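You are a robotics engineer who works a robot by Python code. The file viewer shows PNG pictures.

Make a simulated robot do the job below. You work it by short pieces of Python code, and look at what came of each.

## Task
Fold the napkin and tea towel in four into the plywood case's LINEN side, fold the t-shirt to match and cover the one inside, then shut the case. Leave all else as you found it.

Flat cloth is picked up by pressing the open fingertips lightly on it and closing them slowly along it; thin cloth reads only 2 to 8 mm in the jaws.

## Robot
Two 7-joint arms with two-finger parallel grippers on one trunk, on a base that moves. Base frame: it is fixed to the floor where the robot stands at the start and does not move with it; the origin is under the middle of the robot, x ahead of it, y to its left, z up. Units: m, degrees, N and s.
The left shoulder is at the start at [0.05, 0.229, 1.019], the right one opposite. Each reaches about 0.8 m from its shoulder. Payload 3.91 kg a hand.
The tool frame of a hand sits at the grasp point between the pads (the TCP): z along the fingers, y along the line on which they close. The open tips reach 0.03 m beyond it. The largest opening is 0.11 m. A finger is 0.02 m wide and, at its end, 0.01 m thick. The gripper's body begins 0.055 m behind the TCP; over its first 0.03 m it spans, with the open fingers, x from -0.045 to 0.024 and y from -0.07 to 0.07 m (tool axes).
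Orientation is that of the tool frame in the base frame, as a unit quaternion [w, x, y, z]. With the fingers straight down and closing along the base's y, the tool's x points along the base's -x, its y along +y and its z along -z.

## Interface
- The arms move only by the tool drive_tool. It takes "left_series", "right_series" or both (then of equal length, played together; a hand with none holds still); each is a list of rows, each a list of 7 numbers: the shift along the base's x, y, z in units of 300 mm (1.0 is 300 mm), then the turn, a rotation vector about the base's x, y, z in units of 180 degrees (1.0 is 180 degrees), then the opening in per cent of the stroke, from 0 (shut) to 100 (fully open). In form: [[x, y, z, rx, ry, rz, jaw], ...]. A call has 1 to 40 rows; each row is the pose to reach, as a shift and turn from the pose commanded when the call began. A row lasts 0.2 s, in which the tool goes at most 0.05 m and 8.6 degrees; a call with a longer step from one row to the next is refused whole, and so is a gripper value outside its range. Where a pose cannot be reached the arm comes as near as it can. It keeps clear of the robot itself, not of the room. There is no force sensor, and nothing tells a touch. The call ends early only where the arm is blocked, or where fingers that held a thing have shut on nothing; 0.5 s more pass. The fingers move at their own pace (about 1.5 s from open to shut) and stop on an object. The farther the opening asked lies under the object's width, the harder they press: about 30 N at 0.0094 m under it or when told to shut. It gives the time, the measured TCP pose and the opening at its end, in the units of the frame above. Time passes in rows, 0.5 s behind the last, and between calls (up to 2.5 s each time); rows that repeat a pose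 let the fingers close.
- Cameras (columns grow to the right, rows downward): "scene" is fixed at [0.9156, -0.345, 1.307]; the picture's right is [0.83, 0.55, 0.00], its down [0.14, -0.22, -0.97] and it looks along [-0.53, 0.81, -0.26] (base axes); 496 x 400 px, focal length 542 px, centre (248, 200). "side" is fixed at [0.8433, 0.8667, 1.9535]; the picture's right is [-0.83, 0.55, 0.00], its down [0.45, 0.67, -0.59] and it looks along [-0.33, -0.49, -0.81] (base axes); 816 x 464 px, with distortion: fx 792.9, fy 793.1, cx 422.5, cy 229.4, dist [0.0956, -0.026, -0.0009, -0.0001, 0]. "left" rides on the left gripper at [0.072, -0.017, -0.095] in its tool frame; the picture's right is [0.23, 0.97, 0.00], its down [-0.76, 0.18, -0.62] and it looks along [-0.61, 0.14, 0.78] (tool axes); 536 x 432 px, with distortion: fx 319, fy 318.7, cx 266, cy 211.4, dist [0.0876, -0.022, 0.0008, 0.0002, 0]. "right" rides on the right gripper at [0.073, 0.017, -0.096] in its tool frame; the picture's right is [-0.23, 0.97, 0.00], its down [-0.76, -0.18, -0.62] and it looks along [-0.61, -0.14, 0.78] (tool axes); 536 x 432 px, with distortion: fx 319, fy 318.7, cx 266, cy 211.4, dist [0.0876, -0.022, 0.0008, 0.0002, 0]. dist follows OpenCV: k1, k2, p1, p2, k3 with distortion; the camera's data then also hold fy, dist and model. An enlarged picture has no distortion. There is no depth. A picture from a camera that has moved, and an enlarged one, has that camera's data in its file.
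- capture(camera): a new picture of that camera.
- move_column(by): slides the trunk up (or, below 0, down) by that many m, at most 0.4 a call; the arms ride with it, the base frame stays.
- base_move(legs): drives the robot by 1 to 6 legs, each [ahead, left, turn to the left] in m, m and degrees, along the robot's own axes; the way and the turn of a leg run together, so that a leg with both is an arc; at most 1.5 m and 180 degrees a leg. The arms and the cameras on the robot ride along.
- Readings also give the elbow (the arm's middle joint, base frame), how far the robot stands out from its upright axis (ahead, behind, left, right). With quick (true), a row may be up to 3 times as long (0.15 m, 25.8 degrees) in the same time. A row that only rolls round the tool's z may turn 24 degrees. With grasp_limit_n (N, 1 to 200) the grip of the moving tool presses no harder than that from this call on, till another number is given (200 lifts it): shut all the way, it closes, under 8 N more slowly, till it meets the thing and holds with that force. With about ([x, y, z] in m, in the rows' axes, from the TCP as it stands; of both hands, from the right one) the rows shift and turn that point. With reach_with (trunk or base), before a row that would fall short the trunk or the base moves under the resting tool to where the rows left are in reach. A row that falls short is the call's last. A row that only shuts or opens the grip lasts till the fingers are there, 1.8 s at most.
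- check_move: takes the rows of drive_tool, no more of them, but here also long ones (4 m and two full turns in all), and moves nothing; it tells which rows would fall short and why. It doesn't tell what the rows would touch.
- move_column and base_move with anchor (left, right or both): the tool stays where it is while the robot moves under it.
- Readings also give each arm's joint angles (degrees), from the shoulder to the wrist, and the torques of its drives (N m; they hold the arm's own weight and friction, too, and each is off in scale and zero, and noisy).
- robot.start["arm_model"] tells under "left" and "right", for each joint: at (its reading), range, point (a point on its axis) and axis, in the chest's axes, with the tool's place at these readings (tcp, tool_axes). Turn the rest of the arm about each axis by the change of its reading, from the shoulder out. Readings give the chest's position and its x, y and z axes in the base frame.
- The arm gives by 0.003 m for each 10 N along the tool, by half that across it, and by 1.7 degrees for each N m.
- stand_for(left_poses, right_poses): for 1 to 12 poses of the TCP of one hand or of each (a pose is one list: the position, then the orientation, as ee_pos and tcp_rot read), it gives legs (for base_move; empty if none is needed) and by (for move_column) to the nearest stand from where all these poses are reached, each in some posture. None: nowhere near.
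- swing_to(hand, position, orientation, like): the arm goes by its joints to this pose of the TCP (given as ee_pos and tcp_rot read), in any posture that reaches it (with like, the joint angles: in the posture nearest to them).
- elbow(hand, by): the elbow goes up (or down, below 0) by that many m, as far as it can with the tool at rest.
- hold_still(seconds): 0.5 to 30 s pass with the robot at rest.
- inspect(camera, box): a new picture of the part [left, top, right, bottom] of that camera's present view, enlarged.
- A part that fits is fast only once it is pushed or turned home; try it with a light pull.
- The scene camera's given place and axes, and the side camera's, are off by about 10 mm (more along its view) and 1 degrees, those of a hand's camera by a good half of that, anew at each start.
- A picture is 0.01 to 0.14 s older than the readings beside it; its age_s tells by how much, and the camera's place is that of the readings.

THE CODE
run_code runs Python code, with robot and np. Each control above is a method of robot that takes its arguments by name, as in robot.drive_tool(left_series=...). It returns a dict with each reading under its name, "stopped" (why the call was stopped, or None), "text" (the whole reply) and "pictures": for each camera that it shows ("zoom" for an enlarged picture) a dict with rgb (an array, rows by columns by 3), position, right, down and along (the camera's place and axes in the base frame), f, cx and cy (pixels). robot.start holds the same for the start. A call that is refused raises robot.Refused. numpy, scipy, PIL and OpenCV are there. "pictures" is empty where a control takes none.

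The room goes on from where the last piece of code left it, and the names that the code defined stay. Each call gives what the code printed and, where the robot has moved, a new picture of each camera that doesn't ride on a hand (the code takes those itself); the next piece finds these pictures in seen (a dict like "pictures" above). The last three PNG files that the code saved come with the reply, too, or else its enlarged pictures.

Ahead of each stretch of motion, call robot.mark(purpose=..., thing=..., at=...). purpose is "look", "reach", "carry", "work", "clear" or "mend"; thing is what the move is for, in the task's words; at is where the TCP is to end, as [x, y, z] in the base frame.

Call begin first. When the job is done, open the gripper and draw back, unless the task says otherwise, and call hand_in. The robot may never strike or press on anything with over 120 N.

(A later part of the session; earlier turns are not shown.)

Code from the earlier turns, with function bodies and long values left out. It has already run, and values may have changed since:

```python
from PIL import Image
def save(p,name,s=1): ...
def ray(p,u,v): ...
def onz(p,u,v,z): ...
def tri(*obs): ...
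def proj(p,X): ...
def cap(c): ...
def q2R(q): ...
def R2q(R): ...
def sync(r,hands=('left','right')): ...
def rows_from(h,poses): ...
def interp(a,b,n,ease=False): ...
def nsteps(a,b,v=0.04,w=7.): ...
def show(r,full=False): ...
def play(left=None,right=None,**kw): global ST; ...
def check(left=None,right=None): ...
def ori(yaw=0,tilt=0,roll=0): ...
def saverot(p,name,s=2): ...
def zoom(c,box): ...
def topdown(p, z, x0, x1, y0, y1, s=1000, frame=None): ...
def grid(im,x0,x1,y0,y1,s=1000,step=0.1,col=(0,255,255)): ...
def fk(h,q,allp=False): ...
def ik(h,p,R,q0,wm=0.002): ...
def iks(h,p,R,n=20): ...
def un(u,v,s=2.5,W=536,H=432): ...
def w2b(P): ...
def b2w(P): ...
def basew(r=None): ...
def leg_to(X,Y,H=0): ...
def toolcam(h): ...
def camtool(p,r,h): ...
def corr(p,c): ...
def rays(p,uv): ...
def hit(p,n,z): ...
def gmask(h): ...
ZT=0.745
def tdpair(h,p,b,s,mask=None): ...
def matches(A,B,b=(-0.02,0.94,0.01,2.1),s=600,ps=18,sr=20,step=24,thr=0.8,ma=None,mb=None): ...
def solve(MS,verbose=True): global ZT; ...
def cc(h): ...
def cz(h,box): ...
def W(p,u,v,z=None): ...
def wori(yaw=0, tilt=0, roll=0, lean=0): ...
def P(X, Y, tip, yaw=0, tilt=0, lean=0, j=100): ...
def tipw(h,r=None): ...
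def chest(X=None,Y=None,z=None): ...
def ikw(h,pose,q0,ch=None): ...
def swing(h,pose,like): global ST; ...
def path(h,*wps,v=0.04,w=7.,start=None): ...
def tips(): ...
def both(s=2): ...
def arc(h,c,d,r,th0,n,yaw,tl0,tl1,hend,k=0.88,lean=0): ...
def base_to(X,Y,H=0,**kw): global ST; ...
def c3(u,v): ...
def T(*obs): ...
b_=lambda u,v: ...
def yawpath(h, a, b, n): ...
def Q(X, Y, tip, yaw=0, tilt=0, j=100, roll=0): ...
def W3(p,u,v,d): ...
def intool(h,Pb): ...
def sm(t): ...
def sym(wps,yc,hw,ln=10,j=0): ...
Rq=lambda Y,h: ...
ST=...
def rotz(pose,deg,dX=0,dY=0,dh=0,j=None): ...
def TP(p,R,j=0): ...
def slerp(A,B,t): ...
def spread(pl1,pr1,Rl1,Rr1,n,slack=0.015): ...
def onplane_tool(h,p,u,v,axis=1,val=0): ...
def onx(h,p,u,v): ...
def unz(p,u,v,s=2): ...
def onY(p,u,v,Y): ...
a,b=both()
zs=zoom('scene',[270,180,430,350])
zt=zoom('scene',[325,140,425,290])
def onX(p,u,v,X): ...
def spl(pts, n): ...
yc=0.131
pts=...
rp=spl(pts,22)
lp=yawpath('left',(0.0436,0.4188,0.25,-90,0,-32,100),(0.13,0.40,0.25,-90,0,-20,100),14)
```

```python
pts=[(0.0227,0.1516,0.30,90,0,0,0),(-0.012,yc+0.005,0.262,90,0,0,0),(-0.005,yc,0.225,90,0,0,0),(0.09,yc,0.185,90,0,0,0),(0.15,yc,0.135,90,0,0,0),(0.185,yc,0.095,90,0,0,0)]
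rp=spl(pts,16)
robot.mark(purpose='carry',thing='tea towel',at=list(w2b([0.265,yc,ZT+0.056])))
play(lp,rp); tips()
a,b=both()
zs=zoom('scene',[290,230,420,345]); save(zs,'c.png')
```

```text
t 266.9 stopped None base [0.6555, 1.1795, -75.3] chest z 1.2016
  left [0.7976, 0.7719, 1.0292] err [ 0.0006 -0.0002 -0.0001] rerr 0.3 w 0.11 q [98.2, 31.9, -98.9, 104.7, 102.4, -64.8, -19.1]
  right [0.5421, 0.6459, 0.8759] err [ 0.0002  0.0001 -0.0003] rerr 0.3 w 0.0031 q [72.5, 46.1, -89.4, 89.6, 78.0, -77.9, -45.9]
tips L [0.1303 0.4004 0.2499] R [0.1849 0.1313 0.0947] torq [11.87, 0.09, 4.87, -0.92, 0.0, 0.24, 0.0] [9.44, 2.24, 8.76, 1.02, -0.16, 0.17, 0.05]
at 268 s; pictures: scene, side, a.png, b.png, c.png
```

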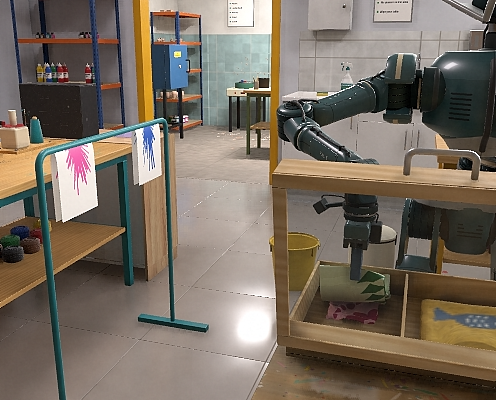

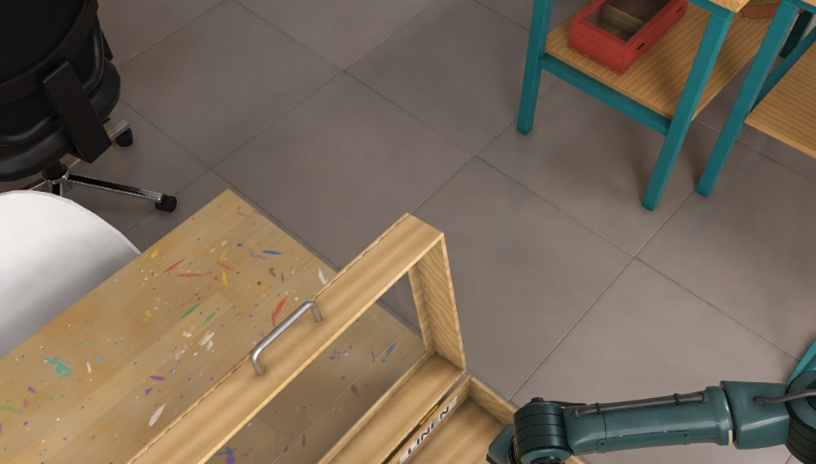

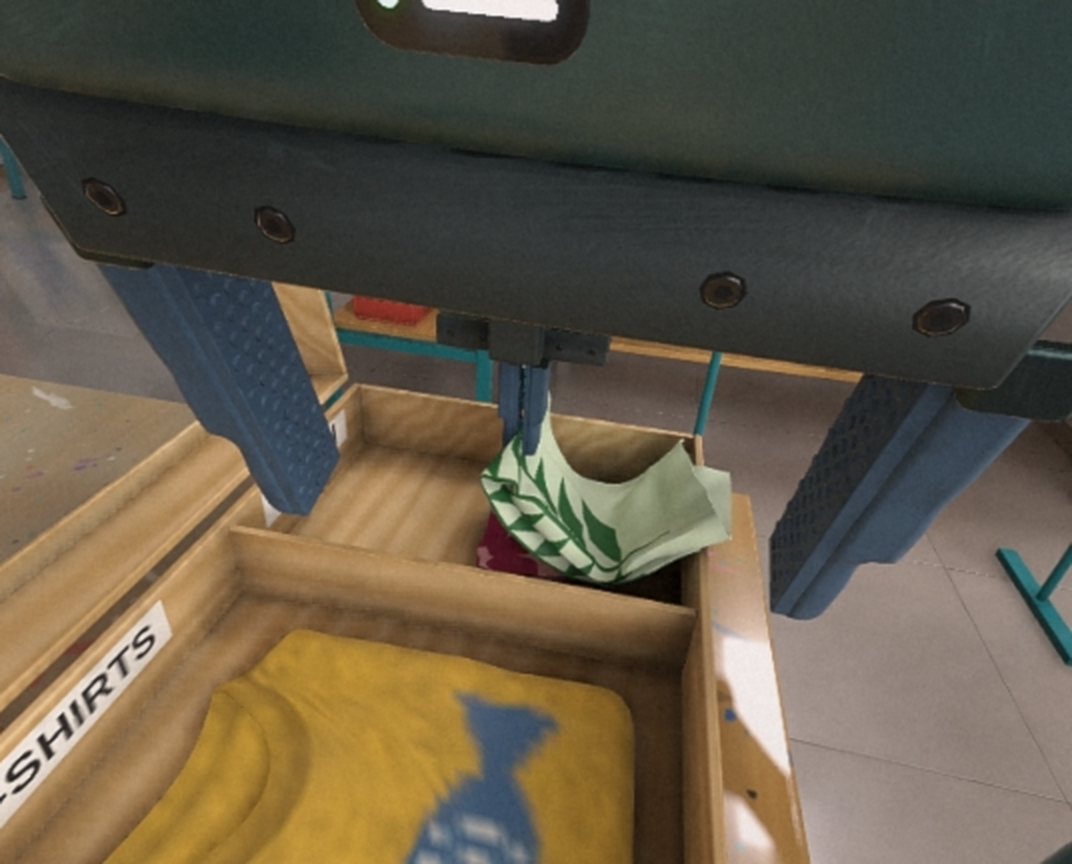

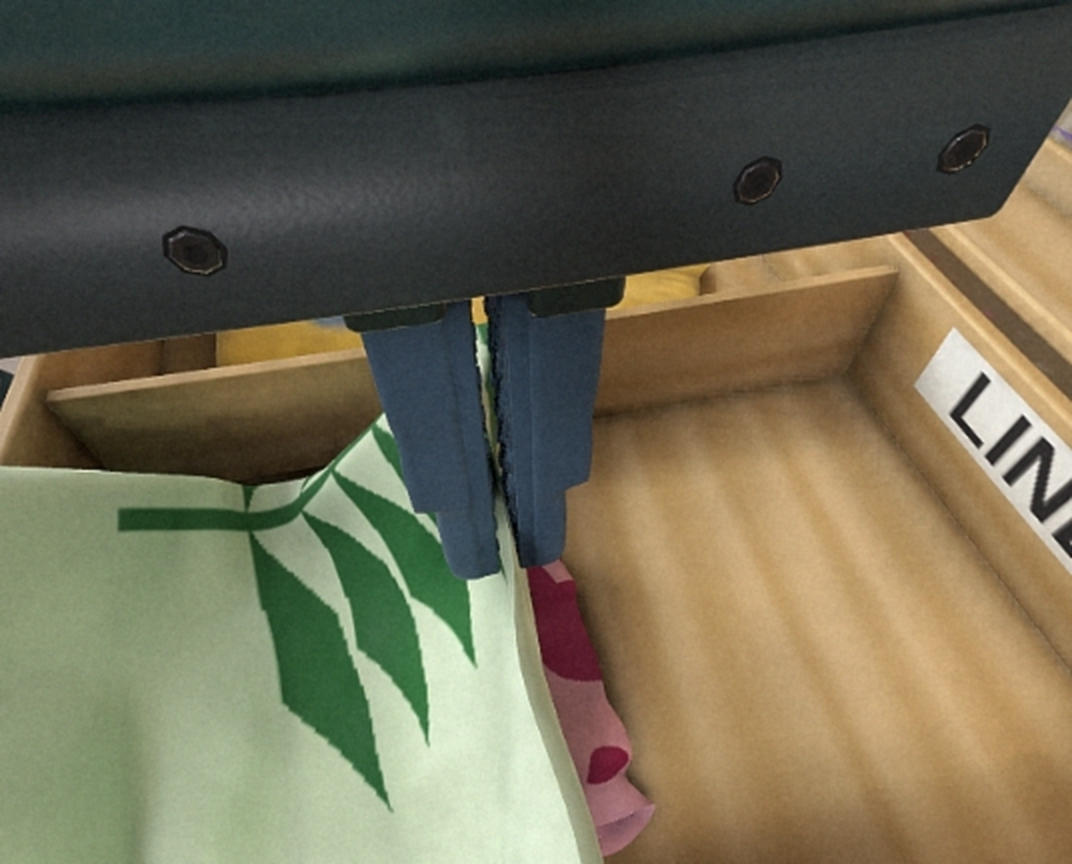

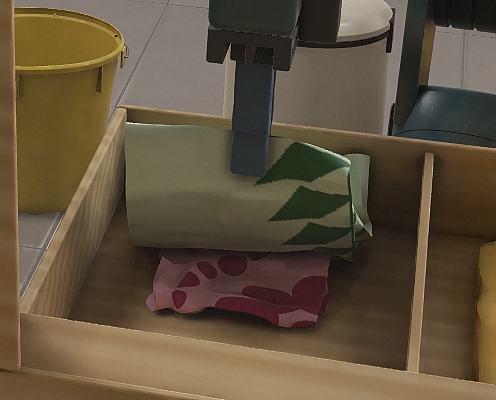

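```python
pts=[(0.185,yc,0.095,90,0,0,0),(0.225,yc+0.008,0.07,90,-2,0,0),(0.255,yc+0.012,0.048,90,-4,0,0),(0.275,yc+0.013,0.032,90,-6,0,0)]
rp=spl(pts,7)
c=check(None,rp)['text'];print(c[:300])
if 'every row' in c:
    play(None,rp); tips()
    a,b=both()
    zs=zoom('scene',[290,230,420,345]); save(zs,'c.png')
```

```text
every row is in reach
every row is in reach
t 269.5 stopped None base [0.6555, 1.1795, -75.3] chest z 1.2012
  left [0.7975, 0.772, 1.0293] err [ 0.0005 -0.0001 -0.    ] rerr 0.3 w 0.11 q [98.3, 31.9, -98.9, 104.8, 102.4, -64.8, -19.1]
  right [0.5793, 0.5595, 0.8132] err [0.0004 0.0002 0.0002] rerr 0.4 w 0.0031 q [69.8, 19.9, -88.9, 39.9, 84.1, -77.2, -69.9]
tips L [0.1302 0.4004 0.25  ] R [0.2751 0.1445 0.0322] torq [11.48, -0.2, 5.04, -1.3, 0.05, 0.26, -0.03] [11.44, 1.46, 5.18, 0.42, -0.12, 0.03, 0.06]
at 270 s; pictures: scene, side, a.png, b.png, c.png
```

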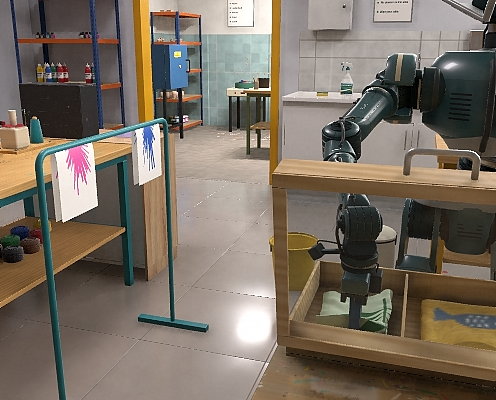

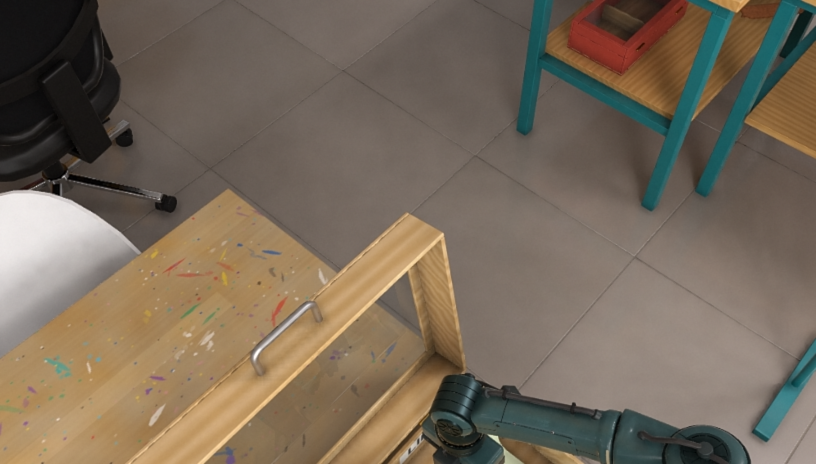

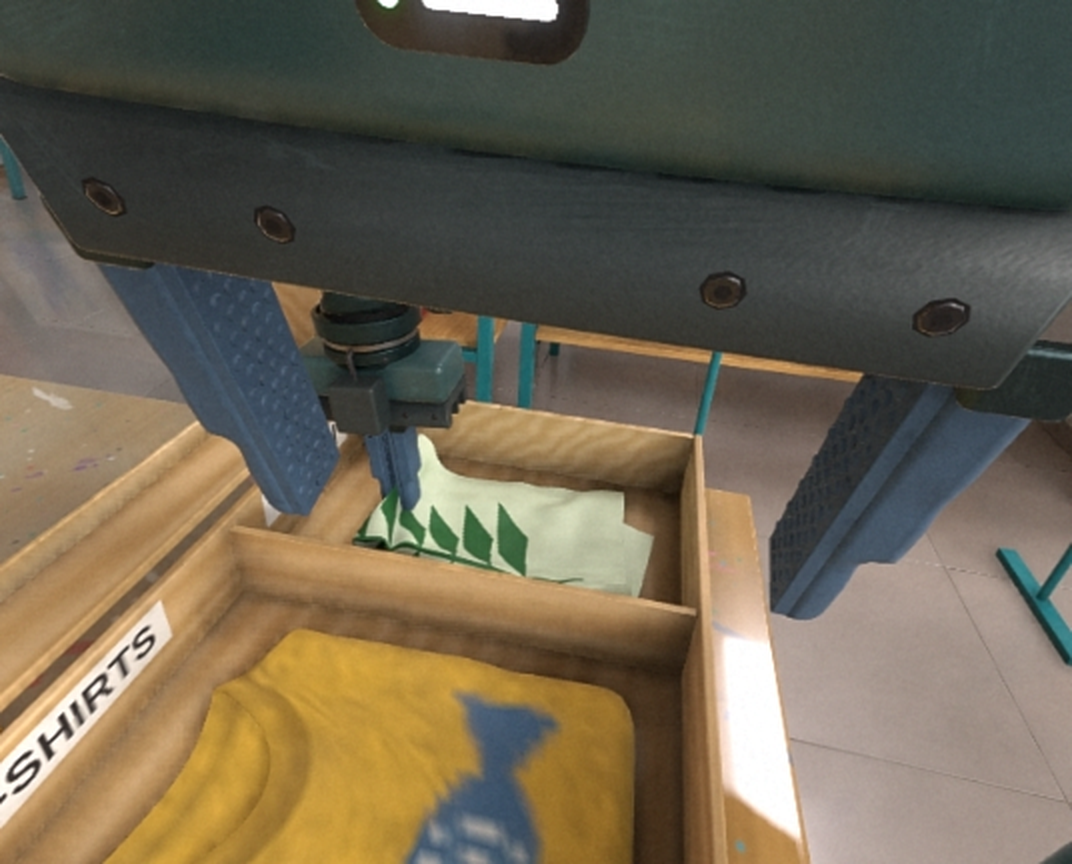

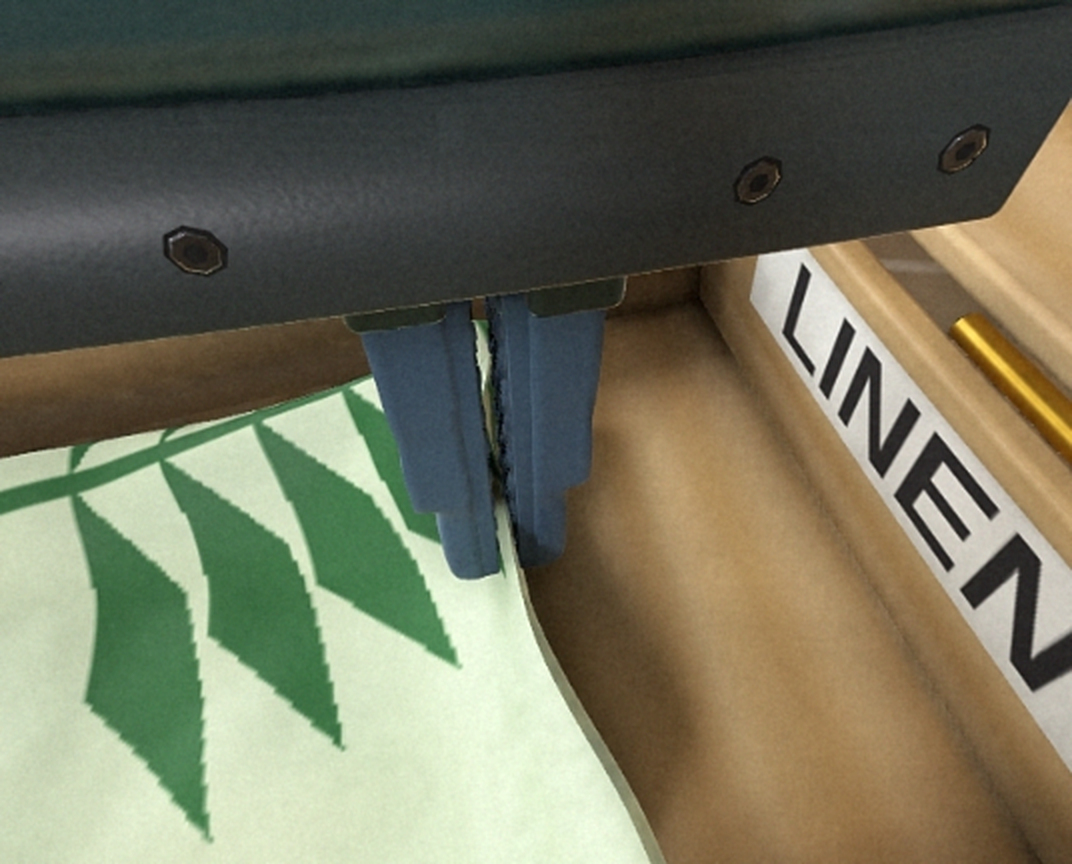

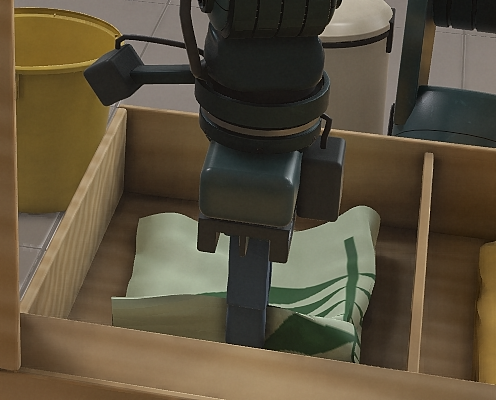

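```python
y=0.144
rp=path('right',P(0.279,y,0.023,90,-6,0,0)+[1],P(0.279,y,0.023,90,-6,0,20)+[1],P(0.315,y,0.021,90,3,0,20)+[4],P(0.312,y,0.07,90,5,0,20)+[2],P(0.25,y,0.16,90,3,0,60)+[4])
c=check(None,rp)['text'];print(c[:300])
if 'every row' in c:
    robot.mark(purpose='clear',thing='tea towel',at=list(rp[-1][0]))
    play(None,rp); tips()
    a,b=both()
    zs=zoom('scene',[290,240,420,345]); save(zs,'c.png')
```

```text
every row is in reach
every row is in reach
t 272.6 stopped None base [0.6555, 1.1795, -75.3] chest z 1.2004
  left [0.7978, 0.7719, 1.0291] err [ 0.0008 -0.0002 -0.0002] rerr 0.3 w 0.11 q [98.3, 32.0, -98.8, 104.7, 102.5, -64.9, -19.1]
  right [0.5719, 0.5887, 0.9414] err [0.0008 0.0007 0.0003] rerr 0.4 w 0.066 q [81.8, 38.9, -89.7, 78.8, 82.3, -81.6, -50.0]
tips L [0.1304 0.4006 0.2498] R [0.2497 0.1448 0.1603] torq [12.22, -0.56, 4.86, -1.07, 0.02, 0.16, 0.08] [10.41, 0.57, 8.5, -0.1, 0.0, -0.06, 0.03]
at 273 s; pictures: scene, side, a.png, b.png, c.png
```

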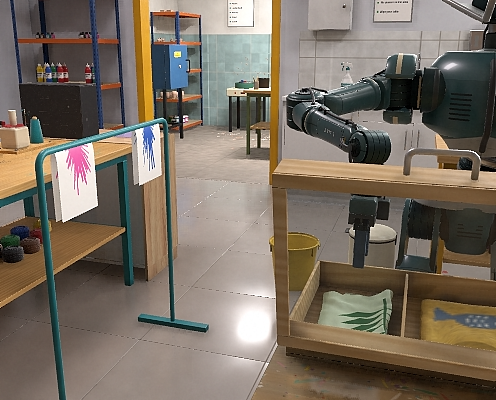

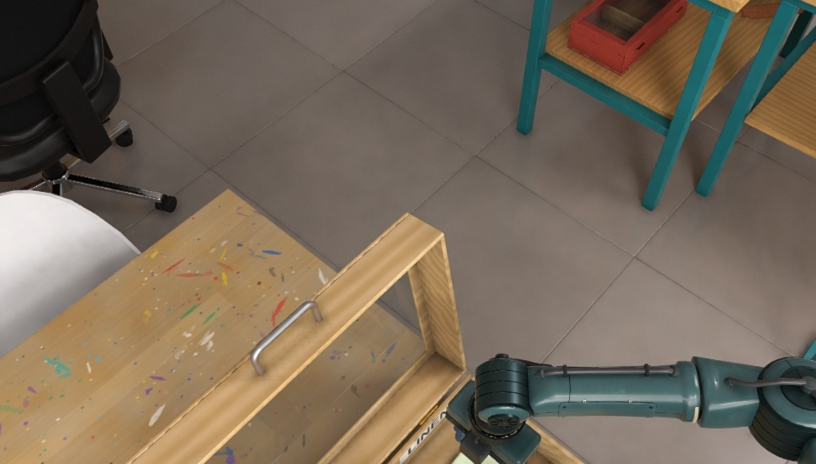

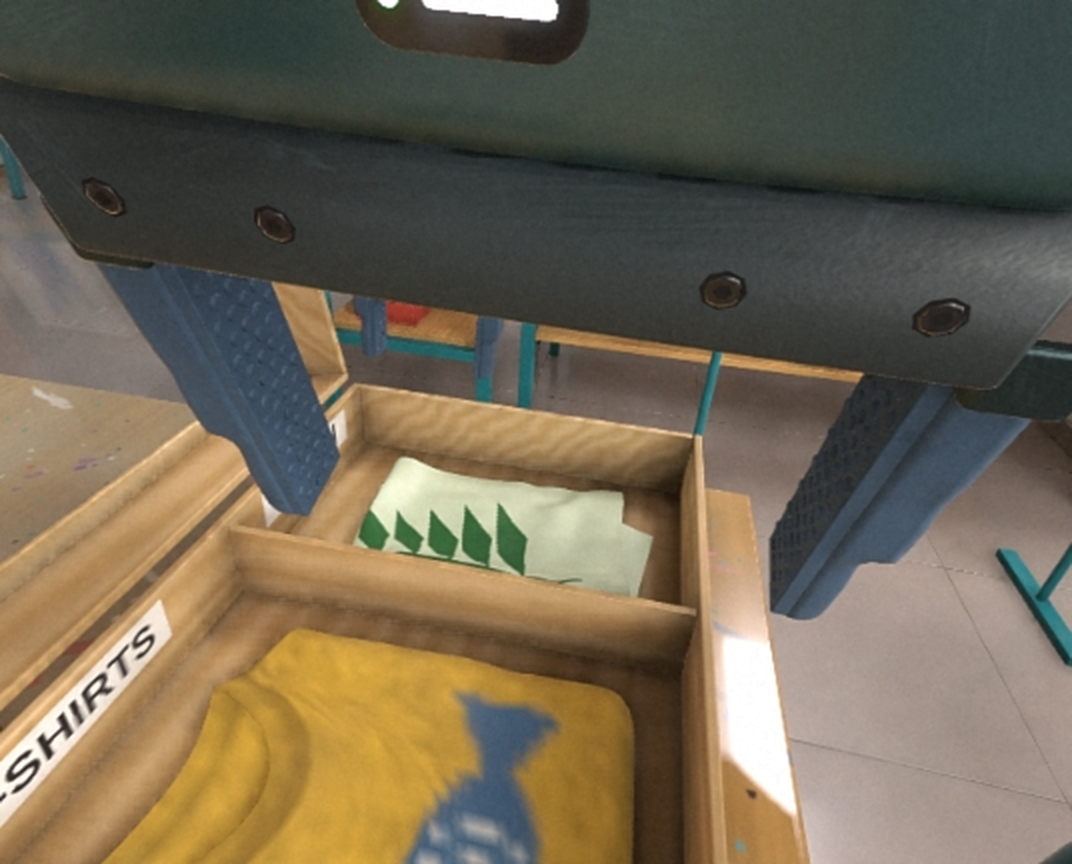

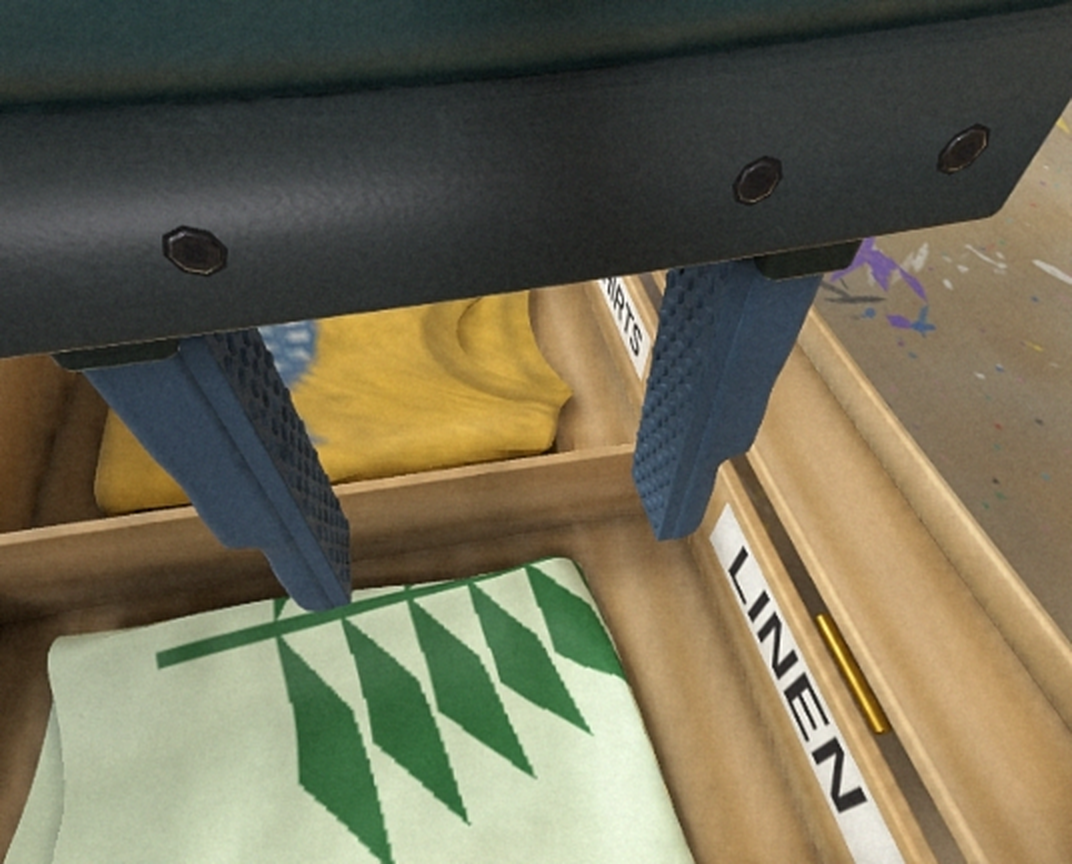

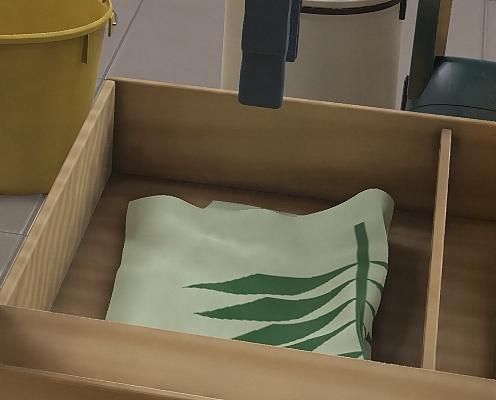

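```python
u0,v0=un(760,420,2);u1,v1=un(340,660,2)
z=cz('left',[min(u0,u1),min(v0,v1),max(u0,u1),max(v0,v1)]);saverot(z,'a.png',2)
print('stem end',T((b,*un(158,660,2)),(a,*un(582,579,2))))
print('leaf tip',T((b,*un(467,822,2)),(a,*un(467,508,2))))
print('leaf tip',T((b,*un(591,734,2)),(a,*un(396,512,2))))
zs2=zoom('scene',[350,275,410,335]); save(zs2,'c.png')
for n,uv in dict(far_r=(402,458),near_r=(623,491),inner=(654,536)).items(): print(n,W(a,*un(*uv,2),0.768))
for n,uv in dict(far_l=(570,560),near_l=(50,640)).items(): print(n,W(b,*un(*uv,2),0.768),W(b,*un(*uv,2),0.79))
td=topdown(b,0.768,0.03,0.38,0.02,0.5,1500,frame=w2b); Image.fromarray(td).save('b.png')
```

```text
stem end (array([0.1285, 0.1891, 0.0342]), np.float64(0.0001))
leaf tip (array([0.2348, 0.115 , 0.0156]), np.float64(0.0011))
leaf tip (array([0.288 , 0.1348, 0.0131]), np.float64(0.0022))
far_r [0.3144 0.0645 0.768 ]
near_r [0.1116 0.0512 0.768 ]
inner [0.0807 0.105  0.768 ]
far_l [0.2957 0.2086 0.768 ] [0.2908 0.1972 0.79  ]
near_l [0.0799 0.215  0.768 ] [0.0928 0.203  0.79  ]
at 273 s; pictures: a.png, c.png, b.png
```

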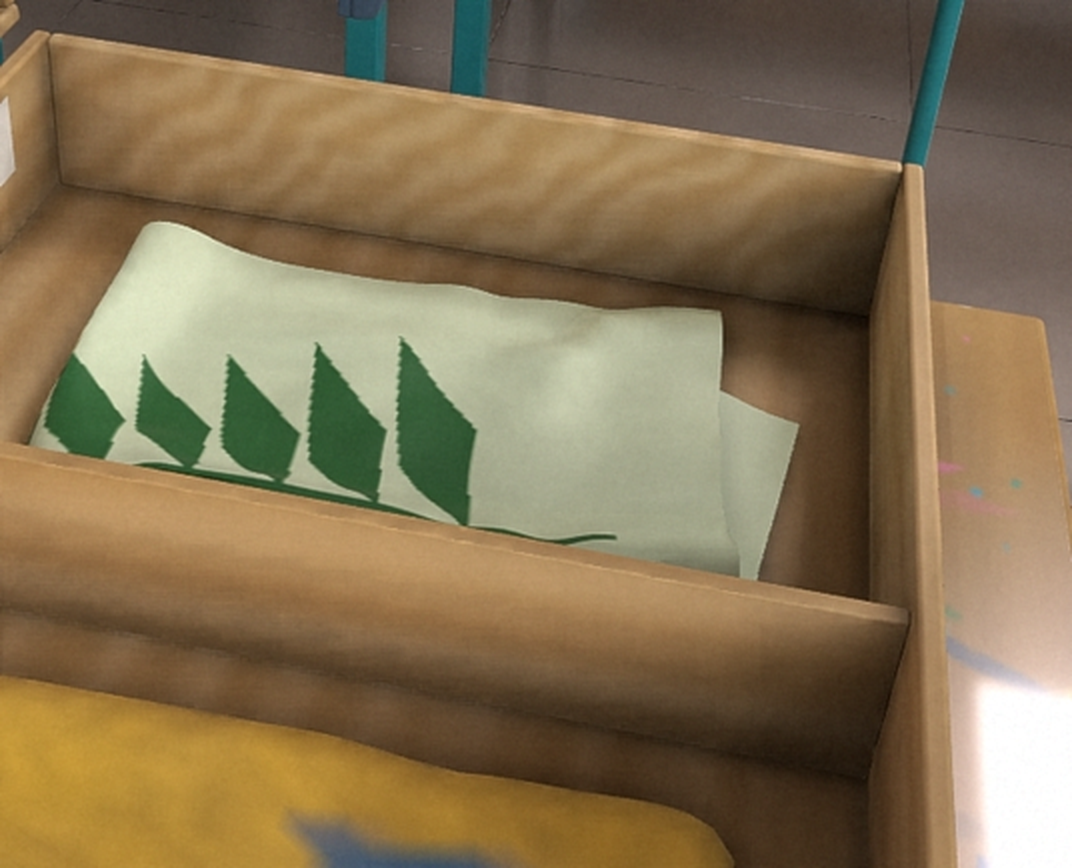

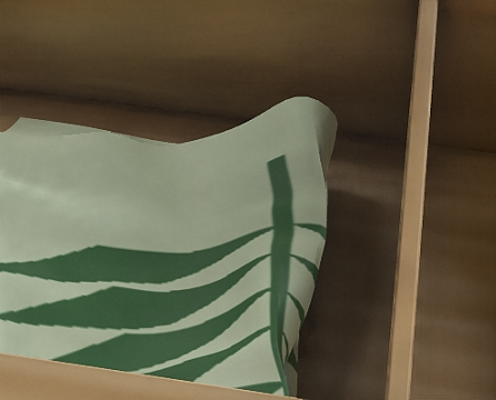

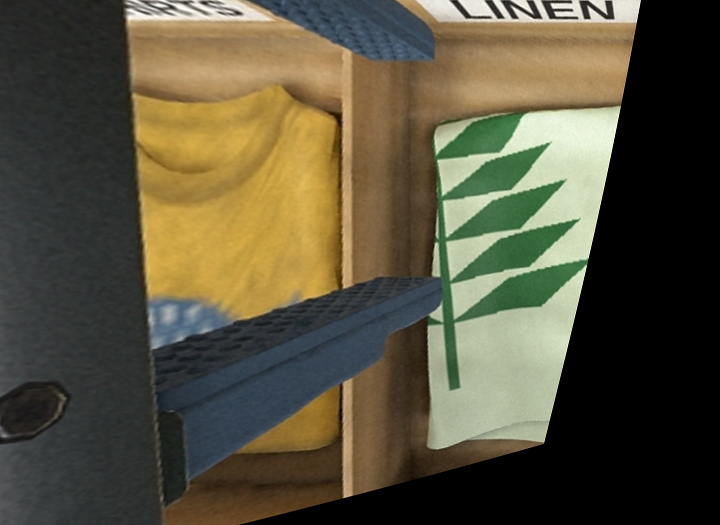

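```python
rp=path('right',P(0.10,0.128,0.075,90,0,0,0)+[7])
c=check(None,rp)['text'];print(c[:300])
if 'every row' in c:
    robot.mark(purpose='reach',thing='tea towel',at=list(w2b([0.092,0.122,ZT+0.035])))
    play(None,rp); tips()
    b_old=b
    a,b=both()
```

```text
every row is in reach
every row is in reach
t 274.3 stopped None base [0.6555, 1.1795, -75.3] chest z 1.2013
  left [0.7976, 0.7719, 1.0293] err [ 0.0006 -0.0002 -0.    ] rerr 0.3 w 0.11 q [98.2, 32.0, -98.9, 104.7, 102.4, -64.8, -19.1]
  right [0.517, 0.7273, 0.8562] err [0.0003 0.0002 0.    ] rerr 0.4 w 0.0 q [71.0, 56.1, -95.8, 108.9, 72.1, -73.3, -34.4]
tips L [0.1303 0.4004 0.25  ] R [0.1    0.1282 0.075 ] torq [11.56, -0.75, 4.76, -0.92, -0.04, 0.26, 0.07] [6.87, 2.68, 8.18, 1.41, 0.0, 0.05, 0.02]
at 274 s; pictures: scene, side, a.png, b.png
```

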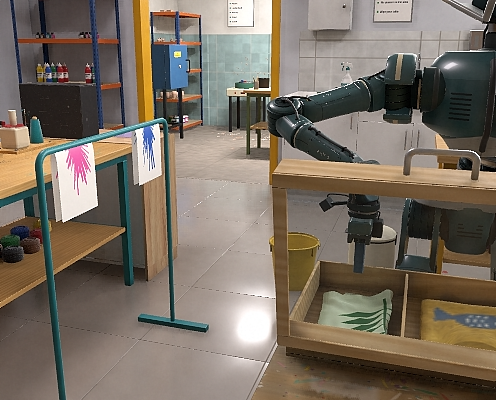

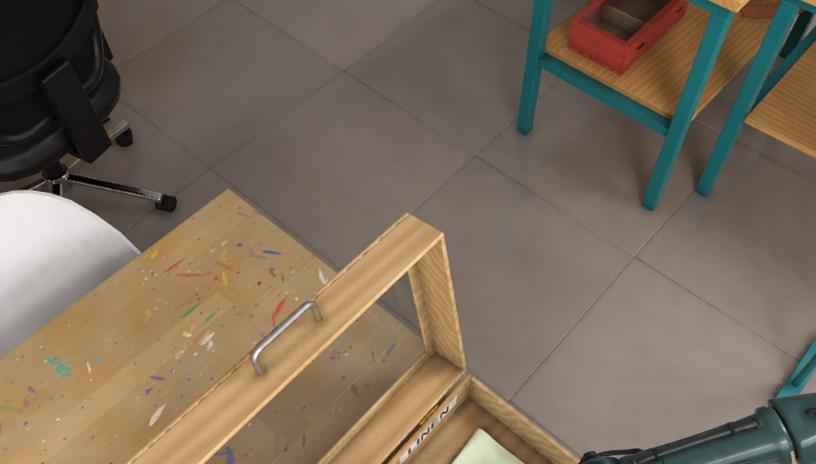

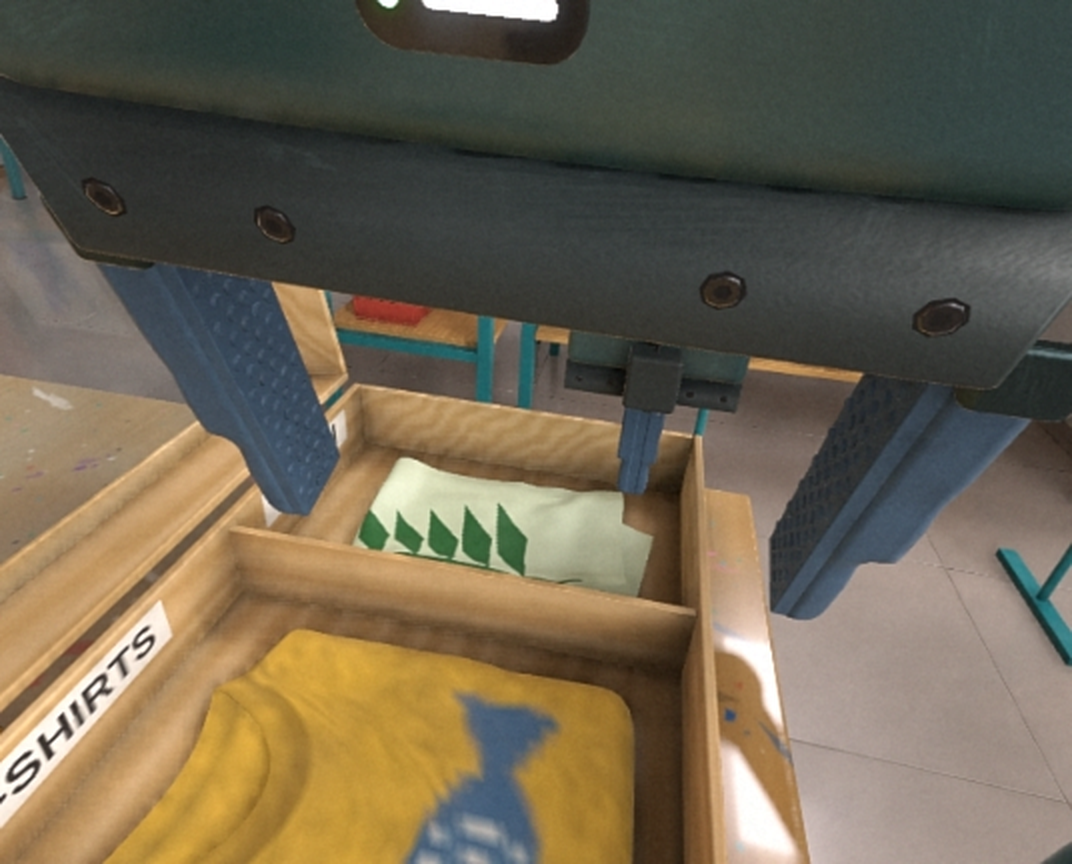

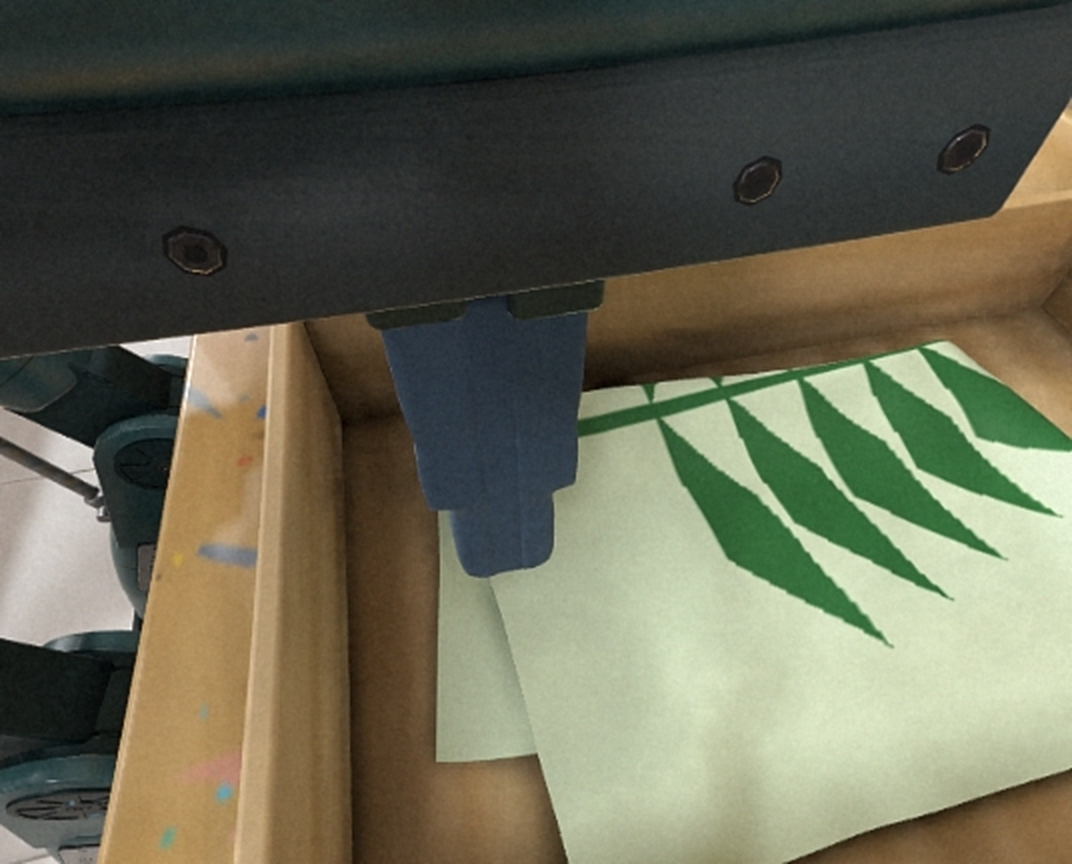

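```python
print('B',T((b,*un(437,761,2)),(z,*unz(z,798,424))))
print('top edge at flap',T((b,*un(537,754,2)),(z,*unz(z,721,391))))
print('leaf',T((b,*un(892,647,2)),(z,*unz(z,401,338))))
print('floor corner', W(b,*un(343,428,2),0.757), 'rim', W(b,*un(302,324,2),0.807))
for uv in ((490,580),(537,754),(567,860),(438,515),(437,761)): print(uv,W(b,*un(*uv,2),0.764))
print(T((b,*un(343,428,2)),(b_old,*un(2,625,2))))
```

```text
B (array([0.0786, 0.1   , 0.0129]), np.float64(0.003))
top edge at flap (array([0.1045, 0.0951, 0.0157]), np.float64(0.0029))
leaf (array([0.2109, 0.1019, 0.0156]), np.float64(0.0027))
floor corner [0.0523 0.2295 0.757 ] rim [0.051  0.2335 0.807 ]
(490, 580) [0.0978 0.1482 0.764 ]
(537, 754) [0.1018 0.0958 0.764 ]
(567, 860) [0.104  0.0719 0.764 ]
(438, 515) [0.0844 0.1762 0.764 ]
(437, 761) [0.0756 0.1    0.764 ]
(array([0.051 , 0.2343, 0.0012]), np.float64(0.0004))
at 274 s; pictures: none, as the robot has not moved
```

```python
rp=path('right',P(0.0875,0.119,0.022,90,0,0,0)+[2],P(0.0875,0.119,0.0055,90,0,0,0)+[3])
play(None,rp); tips()
a,b=both()
```

```text
t 275.6 stopped None base [0.6555, 1.1795, -75.4] chest z 1.2015
  left [0.7976, 0.7727, 1.0299] err [0.0006 0.0006 0.0006] rerr 0.3 w 0.11 q [98.2, 31.9, -98.9, 104.8, 102.4, -64.8, -19.1]
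  right [0.5053, 0.7369, 0.79] err [0.0005 0.0001 0.0033] rerr 0.3 w 0.0 q [63.4, 54.6, -98.2, 103.5, 66.1, -65.4, -35.0]
tips L [0.1295 0.4006 0.2506] R [0.0876 0.1195 0.0088] torq [11.36, -0.5, 4.74, -1.17, -0.06, 0.31, 0.04] [4.87, 1.38, 5.3, 0.26, -0.24, 0.71, 0.04]
at 276 s; pictures: scene, side, a.png, b.png
```

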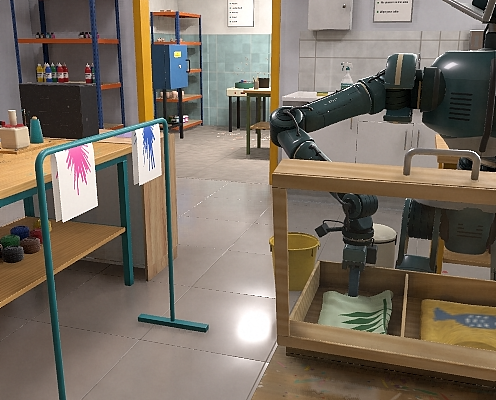

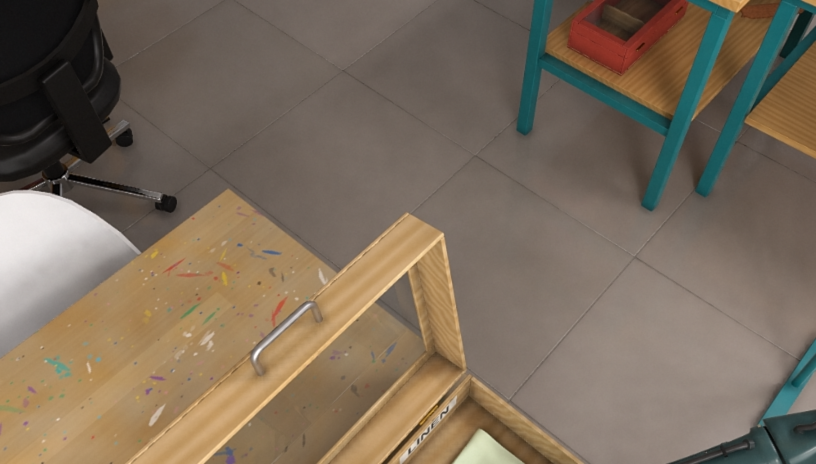

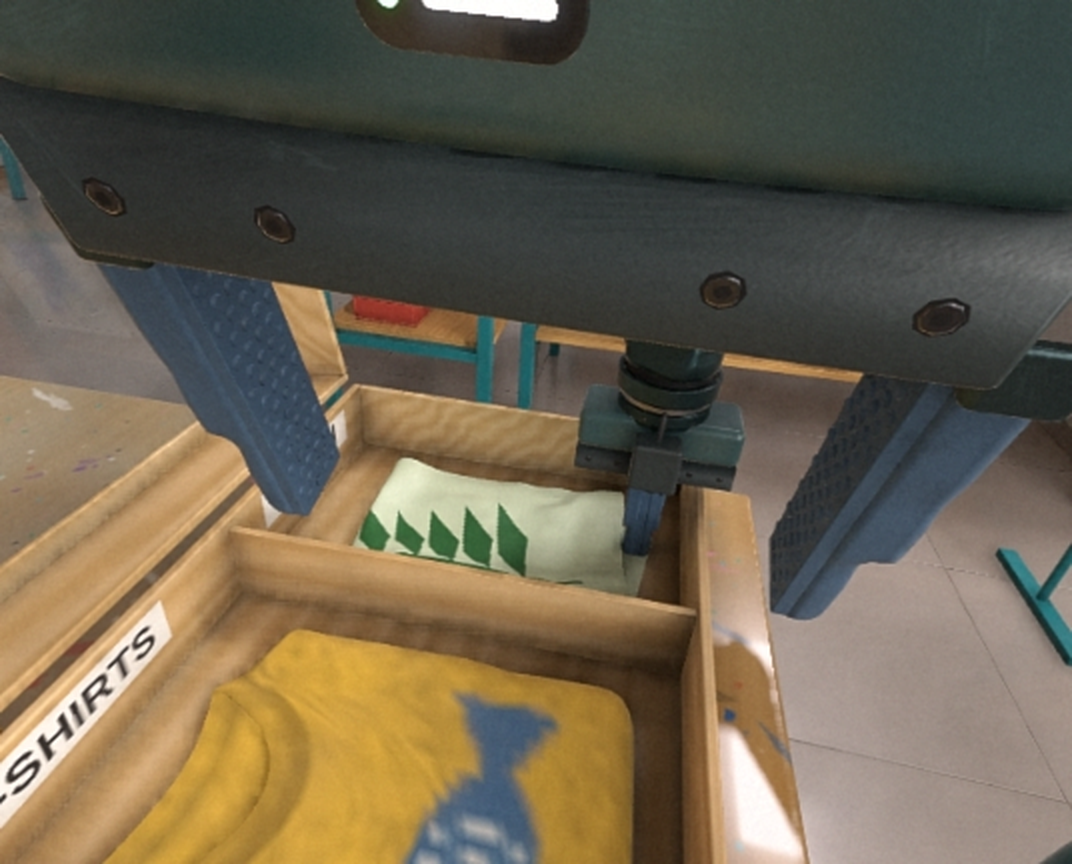

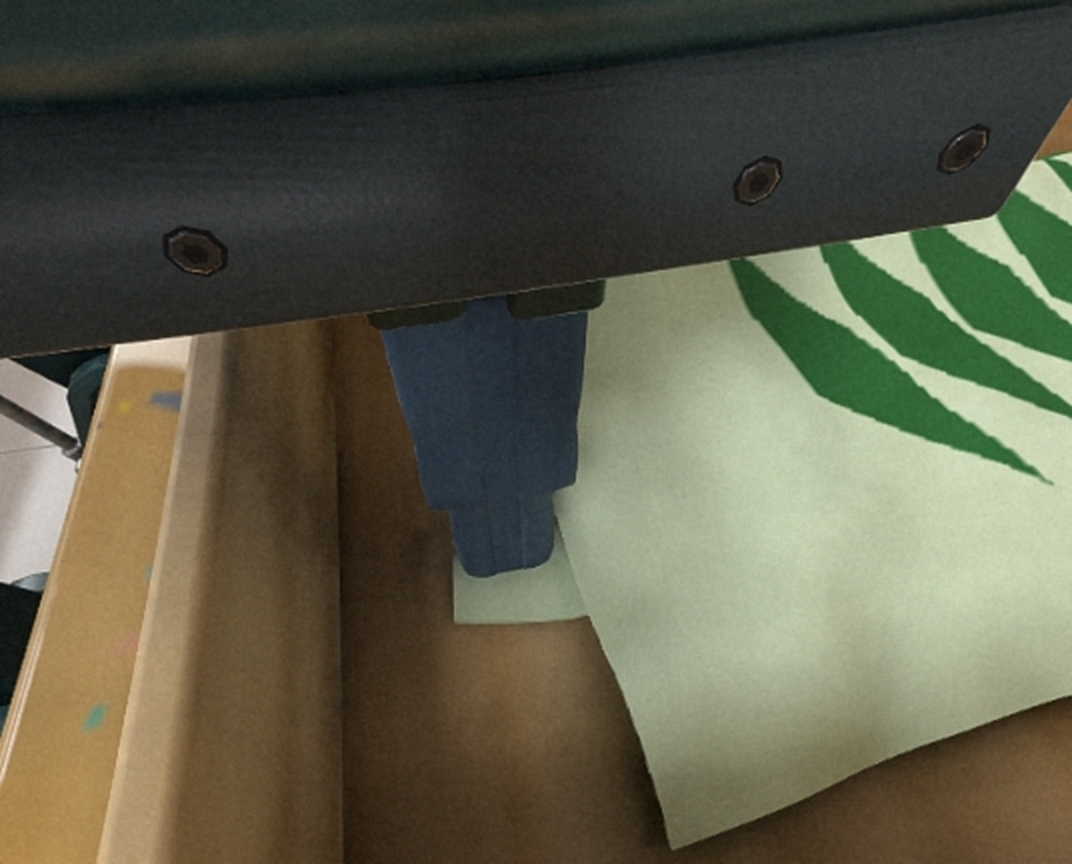

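```python
A0=W(b,*un(672,850,2),0.765);print('A',A0)
robot.mark(purpose='work',thing='tea towel',at=list(w2b([0.092,0.085,ZT+0.036])))
rp=path('right',P(0.091,0.097,0.0065,90,0,0,0)+[4])
play(None,rp); tips()
a,b=both()
zs=zoom('scene',[300,260,410,345]); save(zs,'c.png')
```

```text
A [0.104  0.0536 0.765 ]
t 276.8 stopped None base [0.6555, 1.1795, -75.3] chest z 1.2013
  left [0.7978, 0.7723, 1.0295] err [0.0008 0.0002 0.0002] rerr 0.3 w 0.11 q [98.2, 32.0, -98.9, 104.8, 102.4, -64.8, -19.1]
  right [0.4876, 0.7284, 0.7901] err [0.0031 0.0008 0.0024] rerr 0.3 w 0.0 q [63.4, 56.7, -97.8, 102.2, 67.8, -64.4, -39.2]
tips L [0.13   0.4007 0.2502] R [0.0911 0.1003 0.0089] torq [12.04, -0.42, 5.02, -1.12, 0.02, 0.24, 0.01] [6.23, 5.05, 5.78, -0.78, -0.56, -0.69, 0.03]
at 277 s; pictures: scene, side, a.png, b.png, c.png
```

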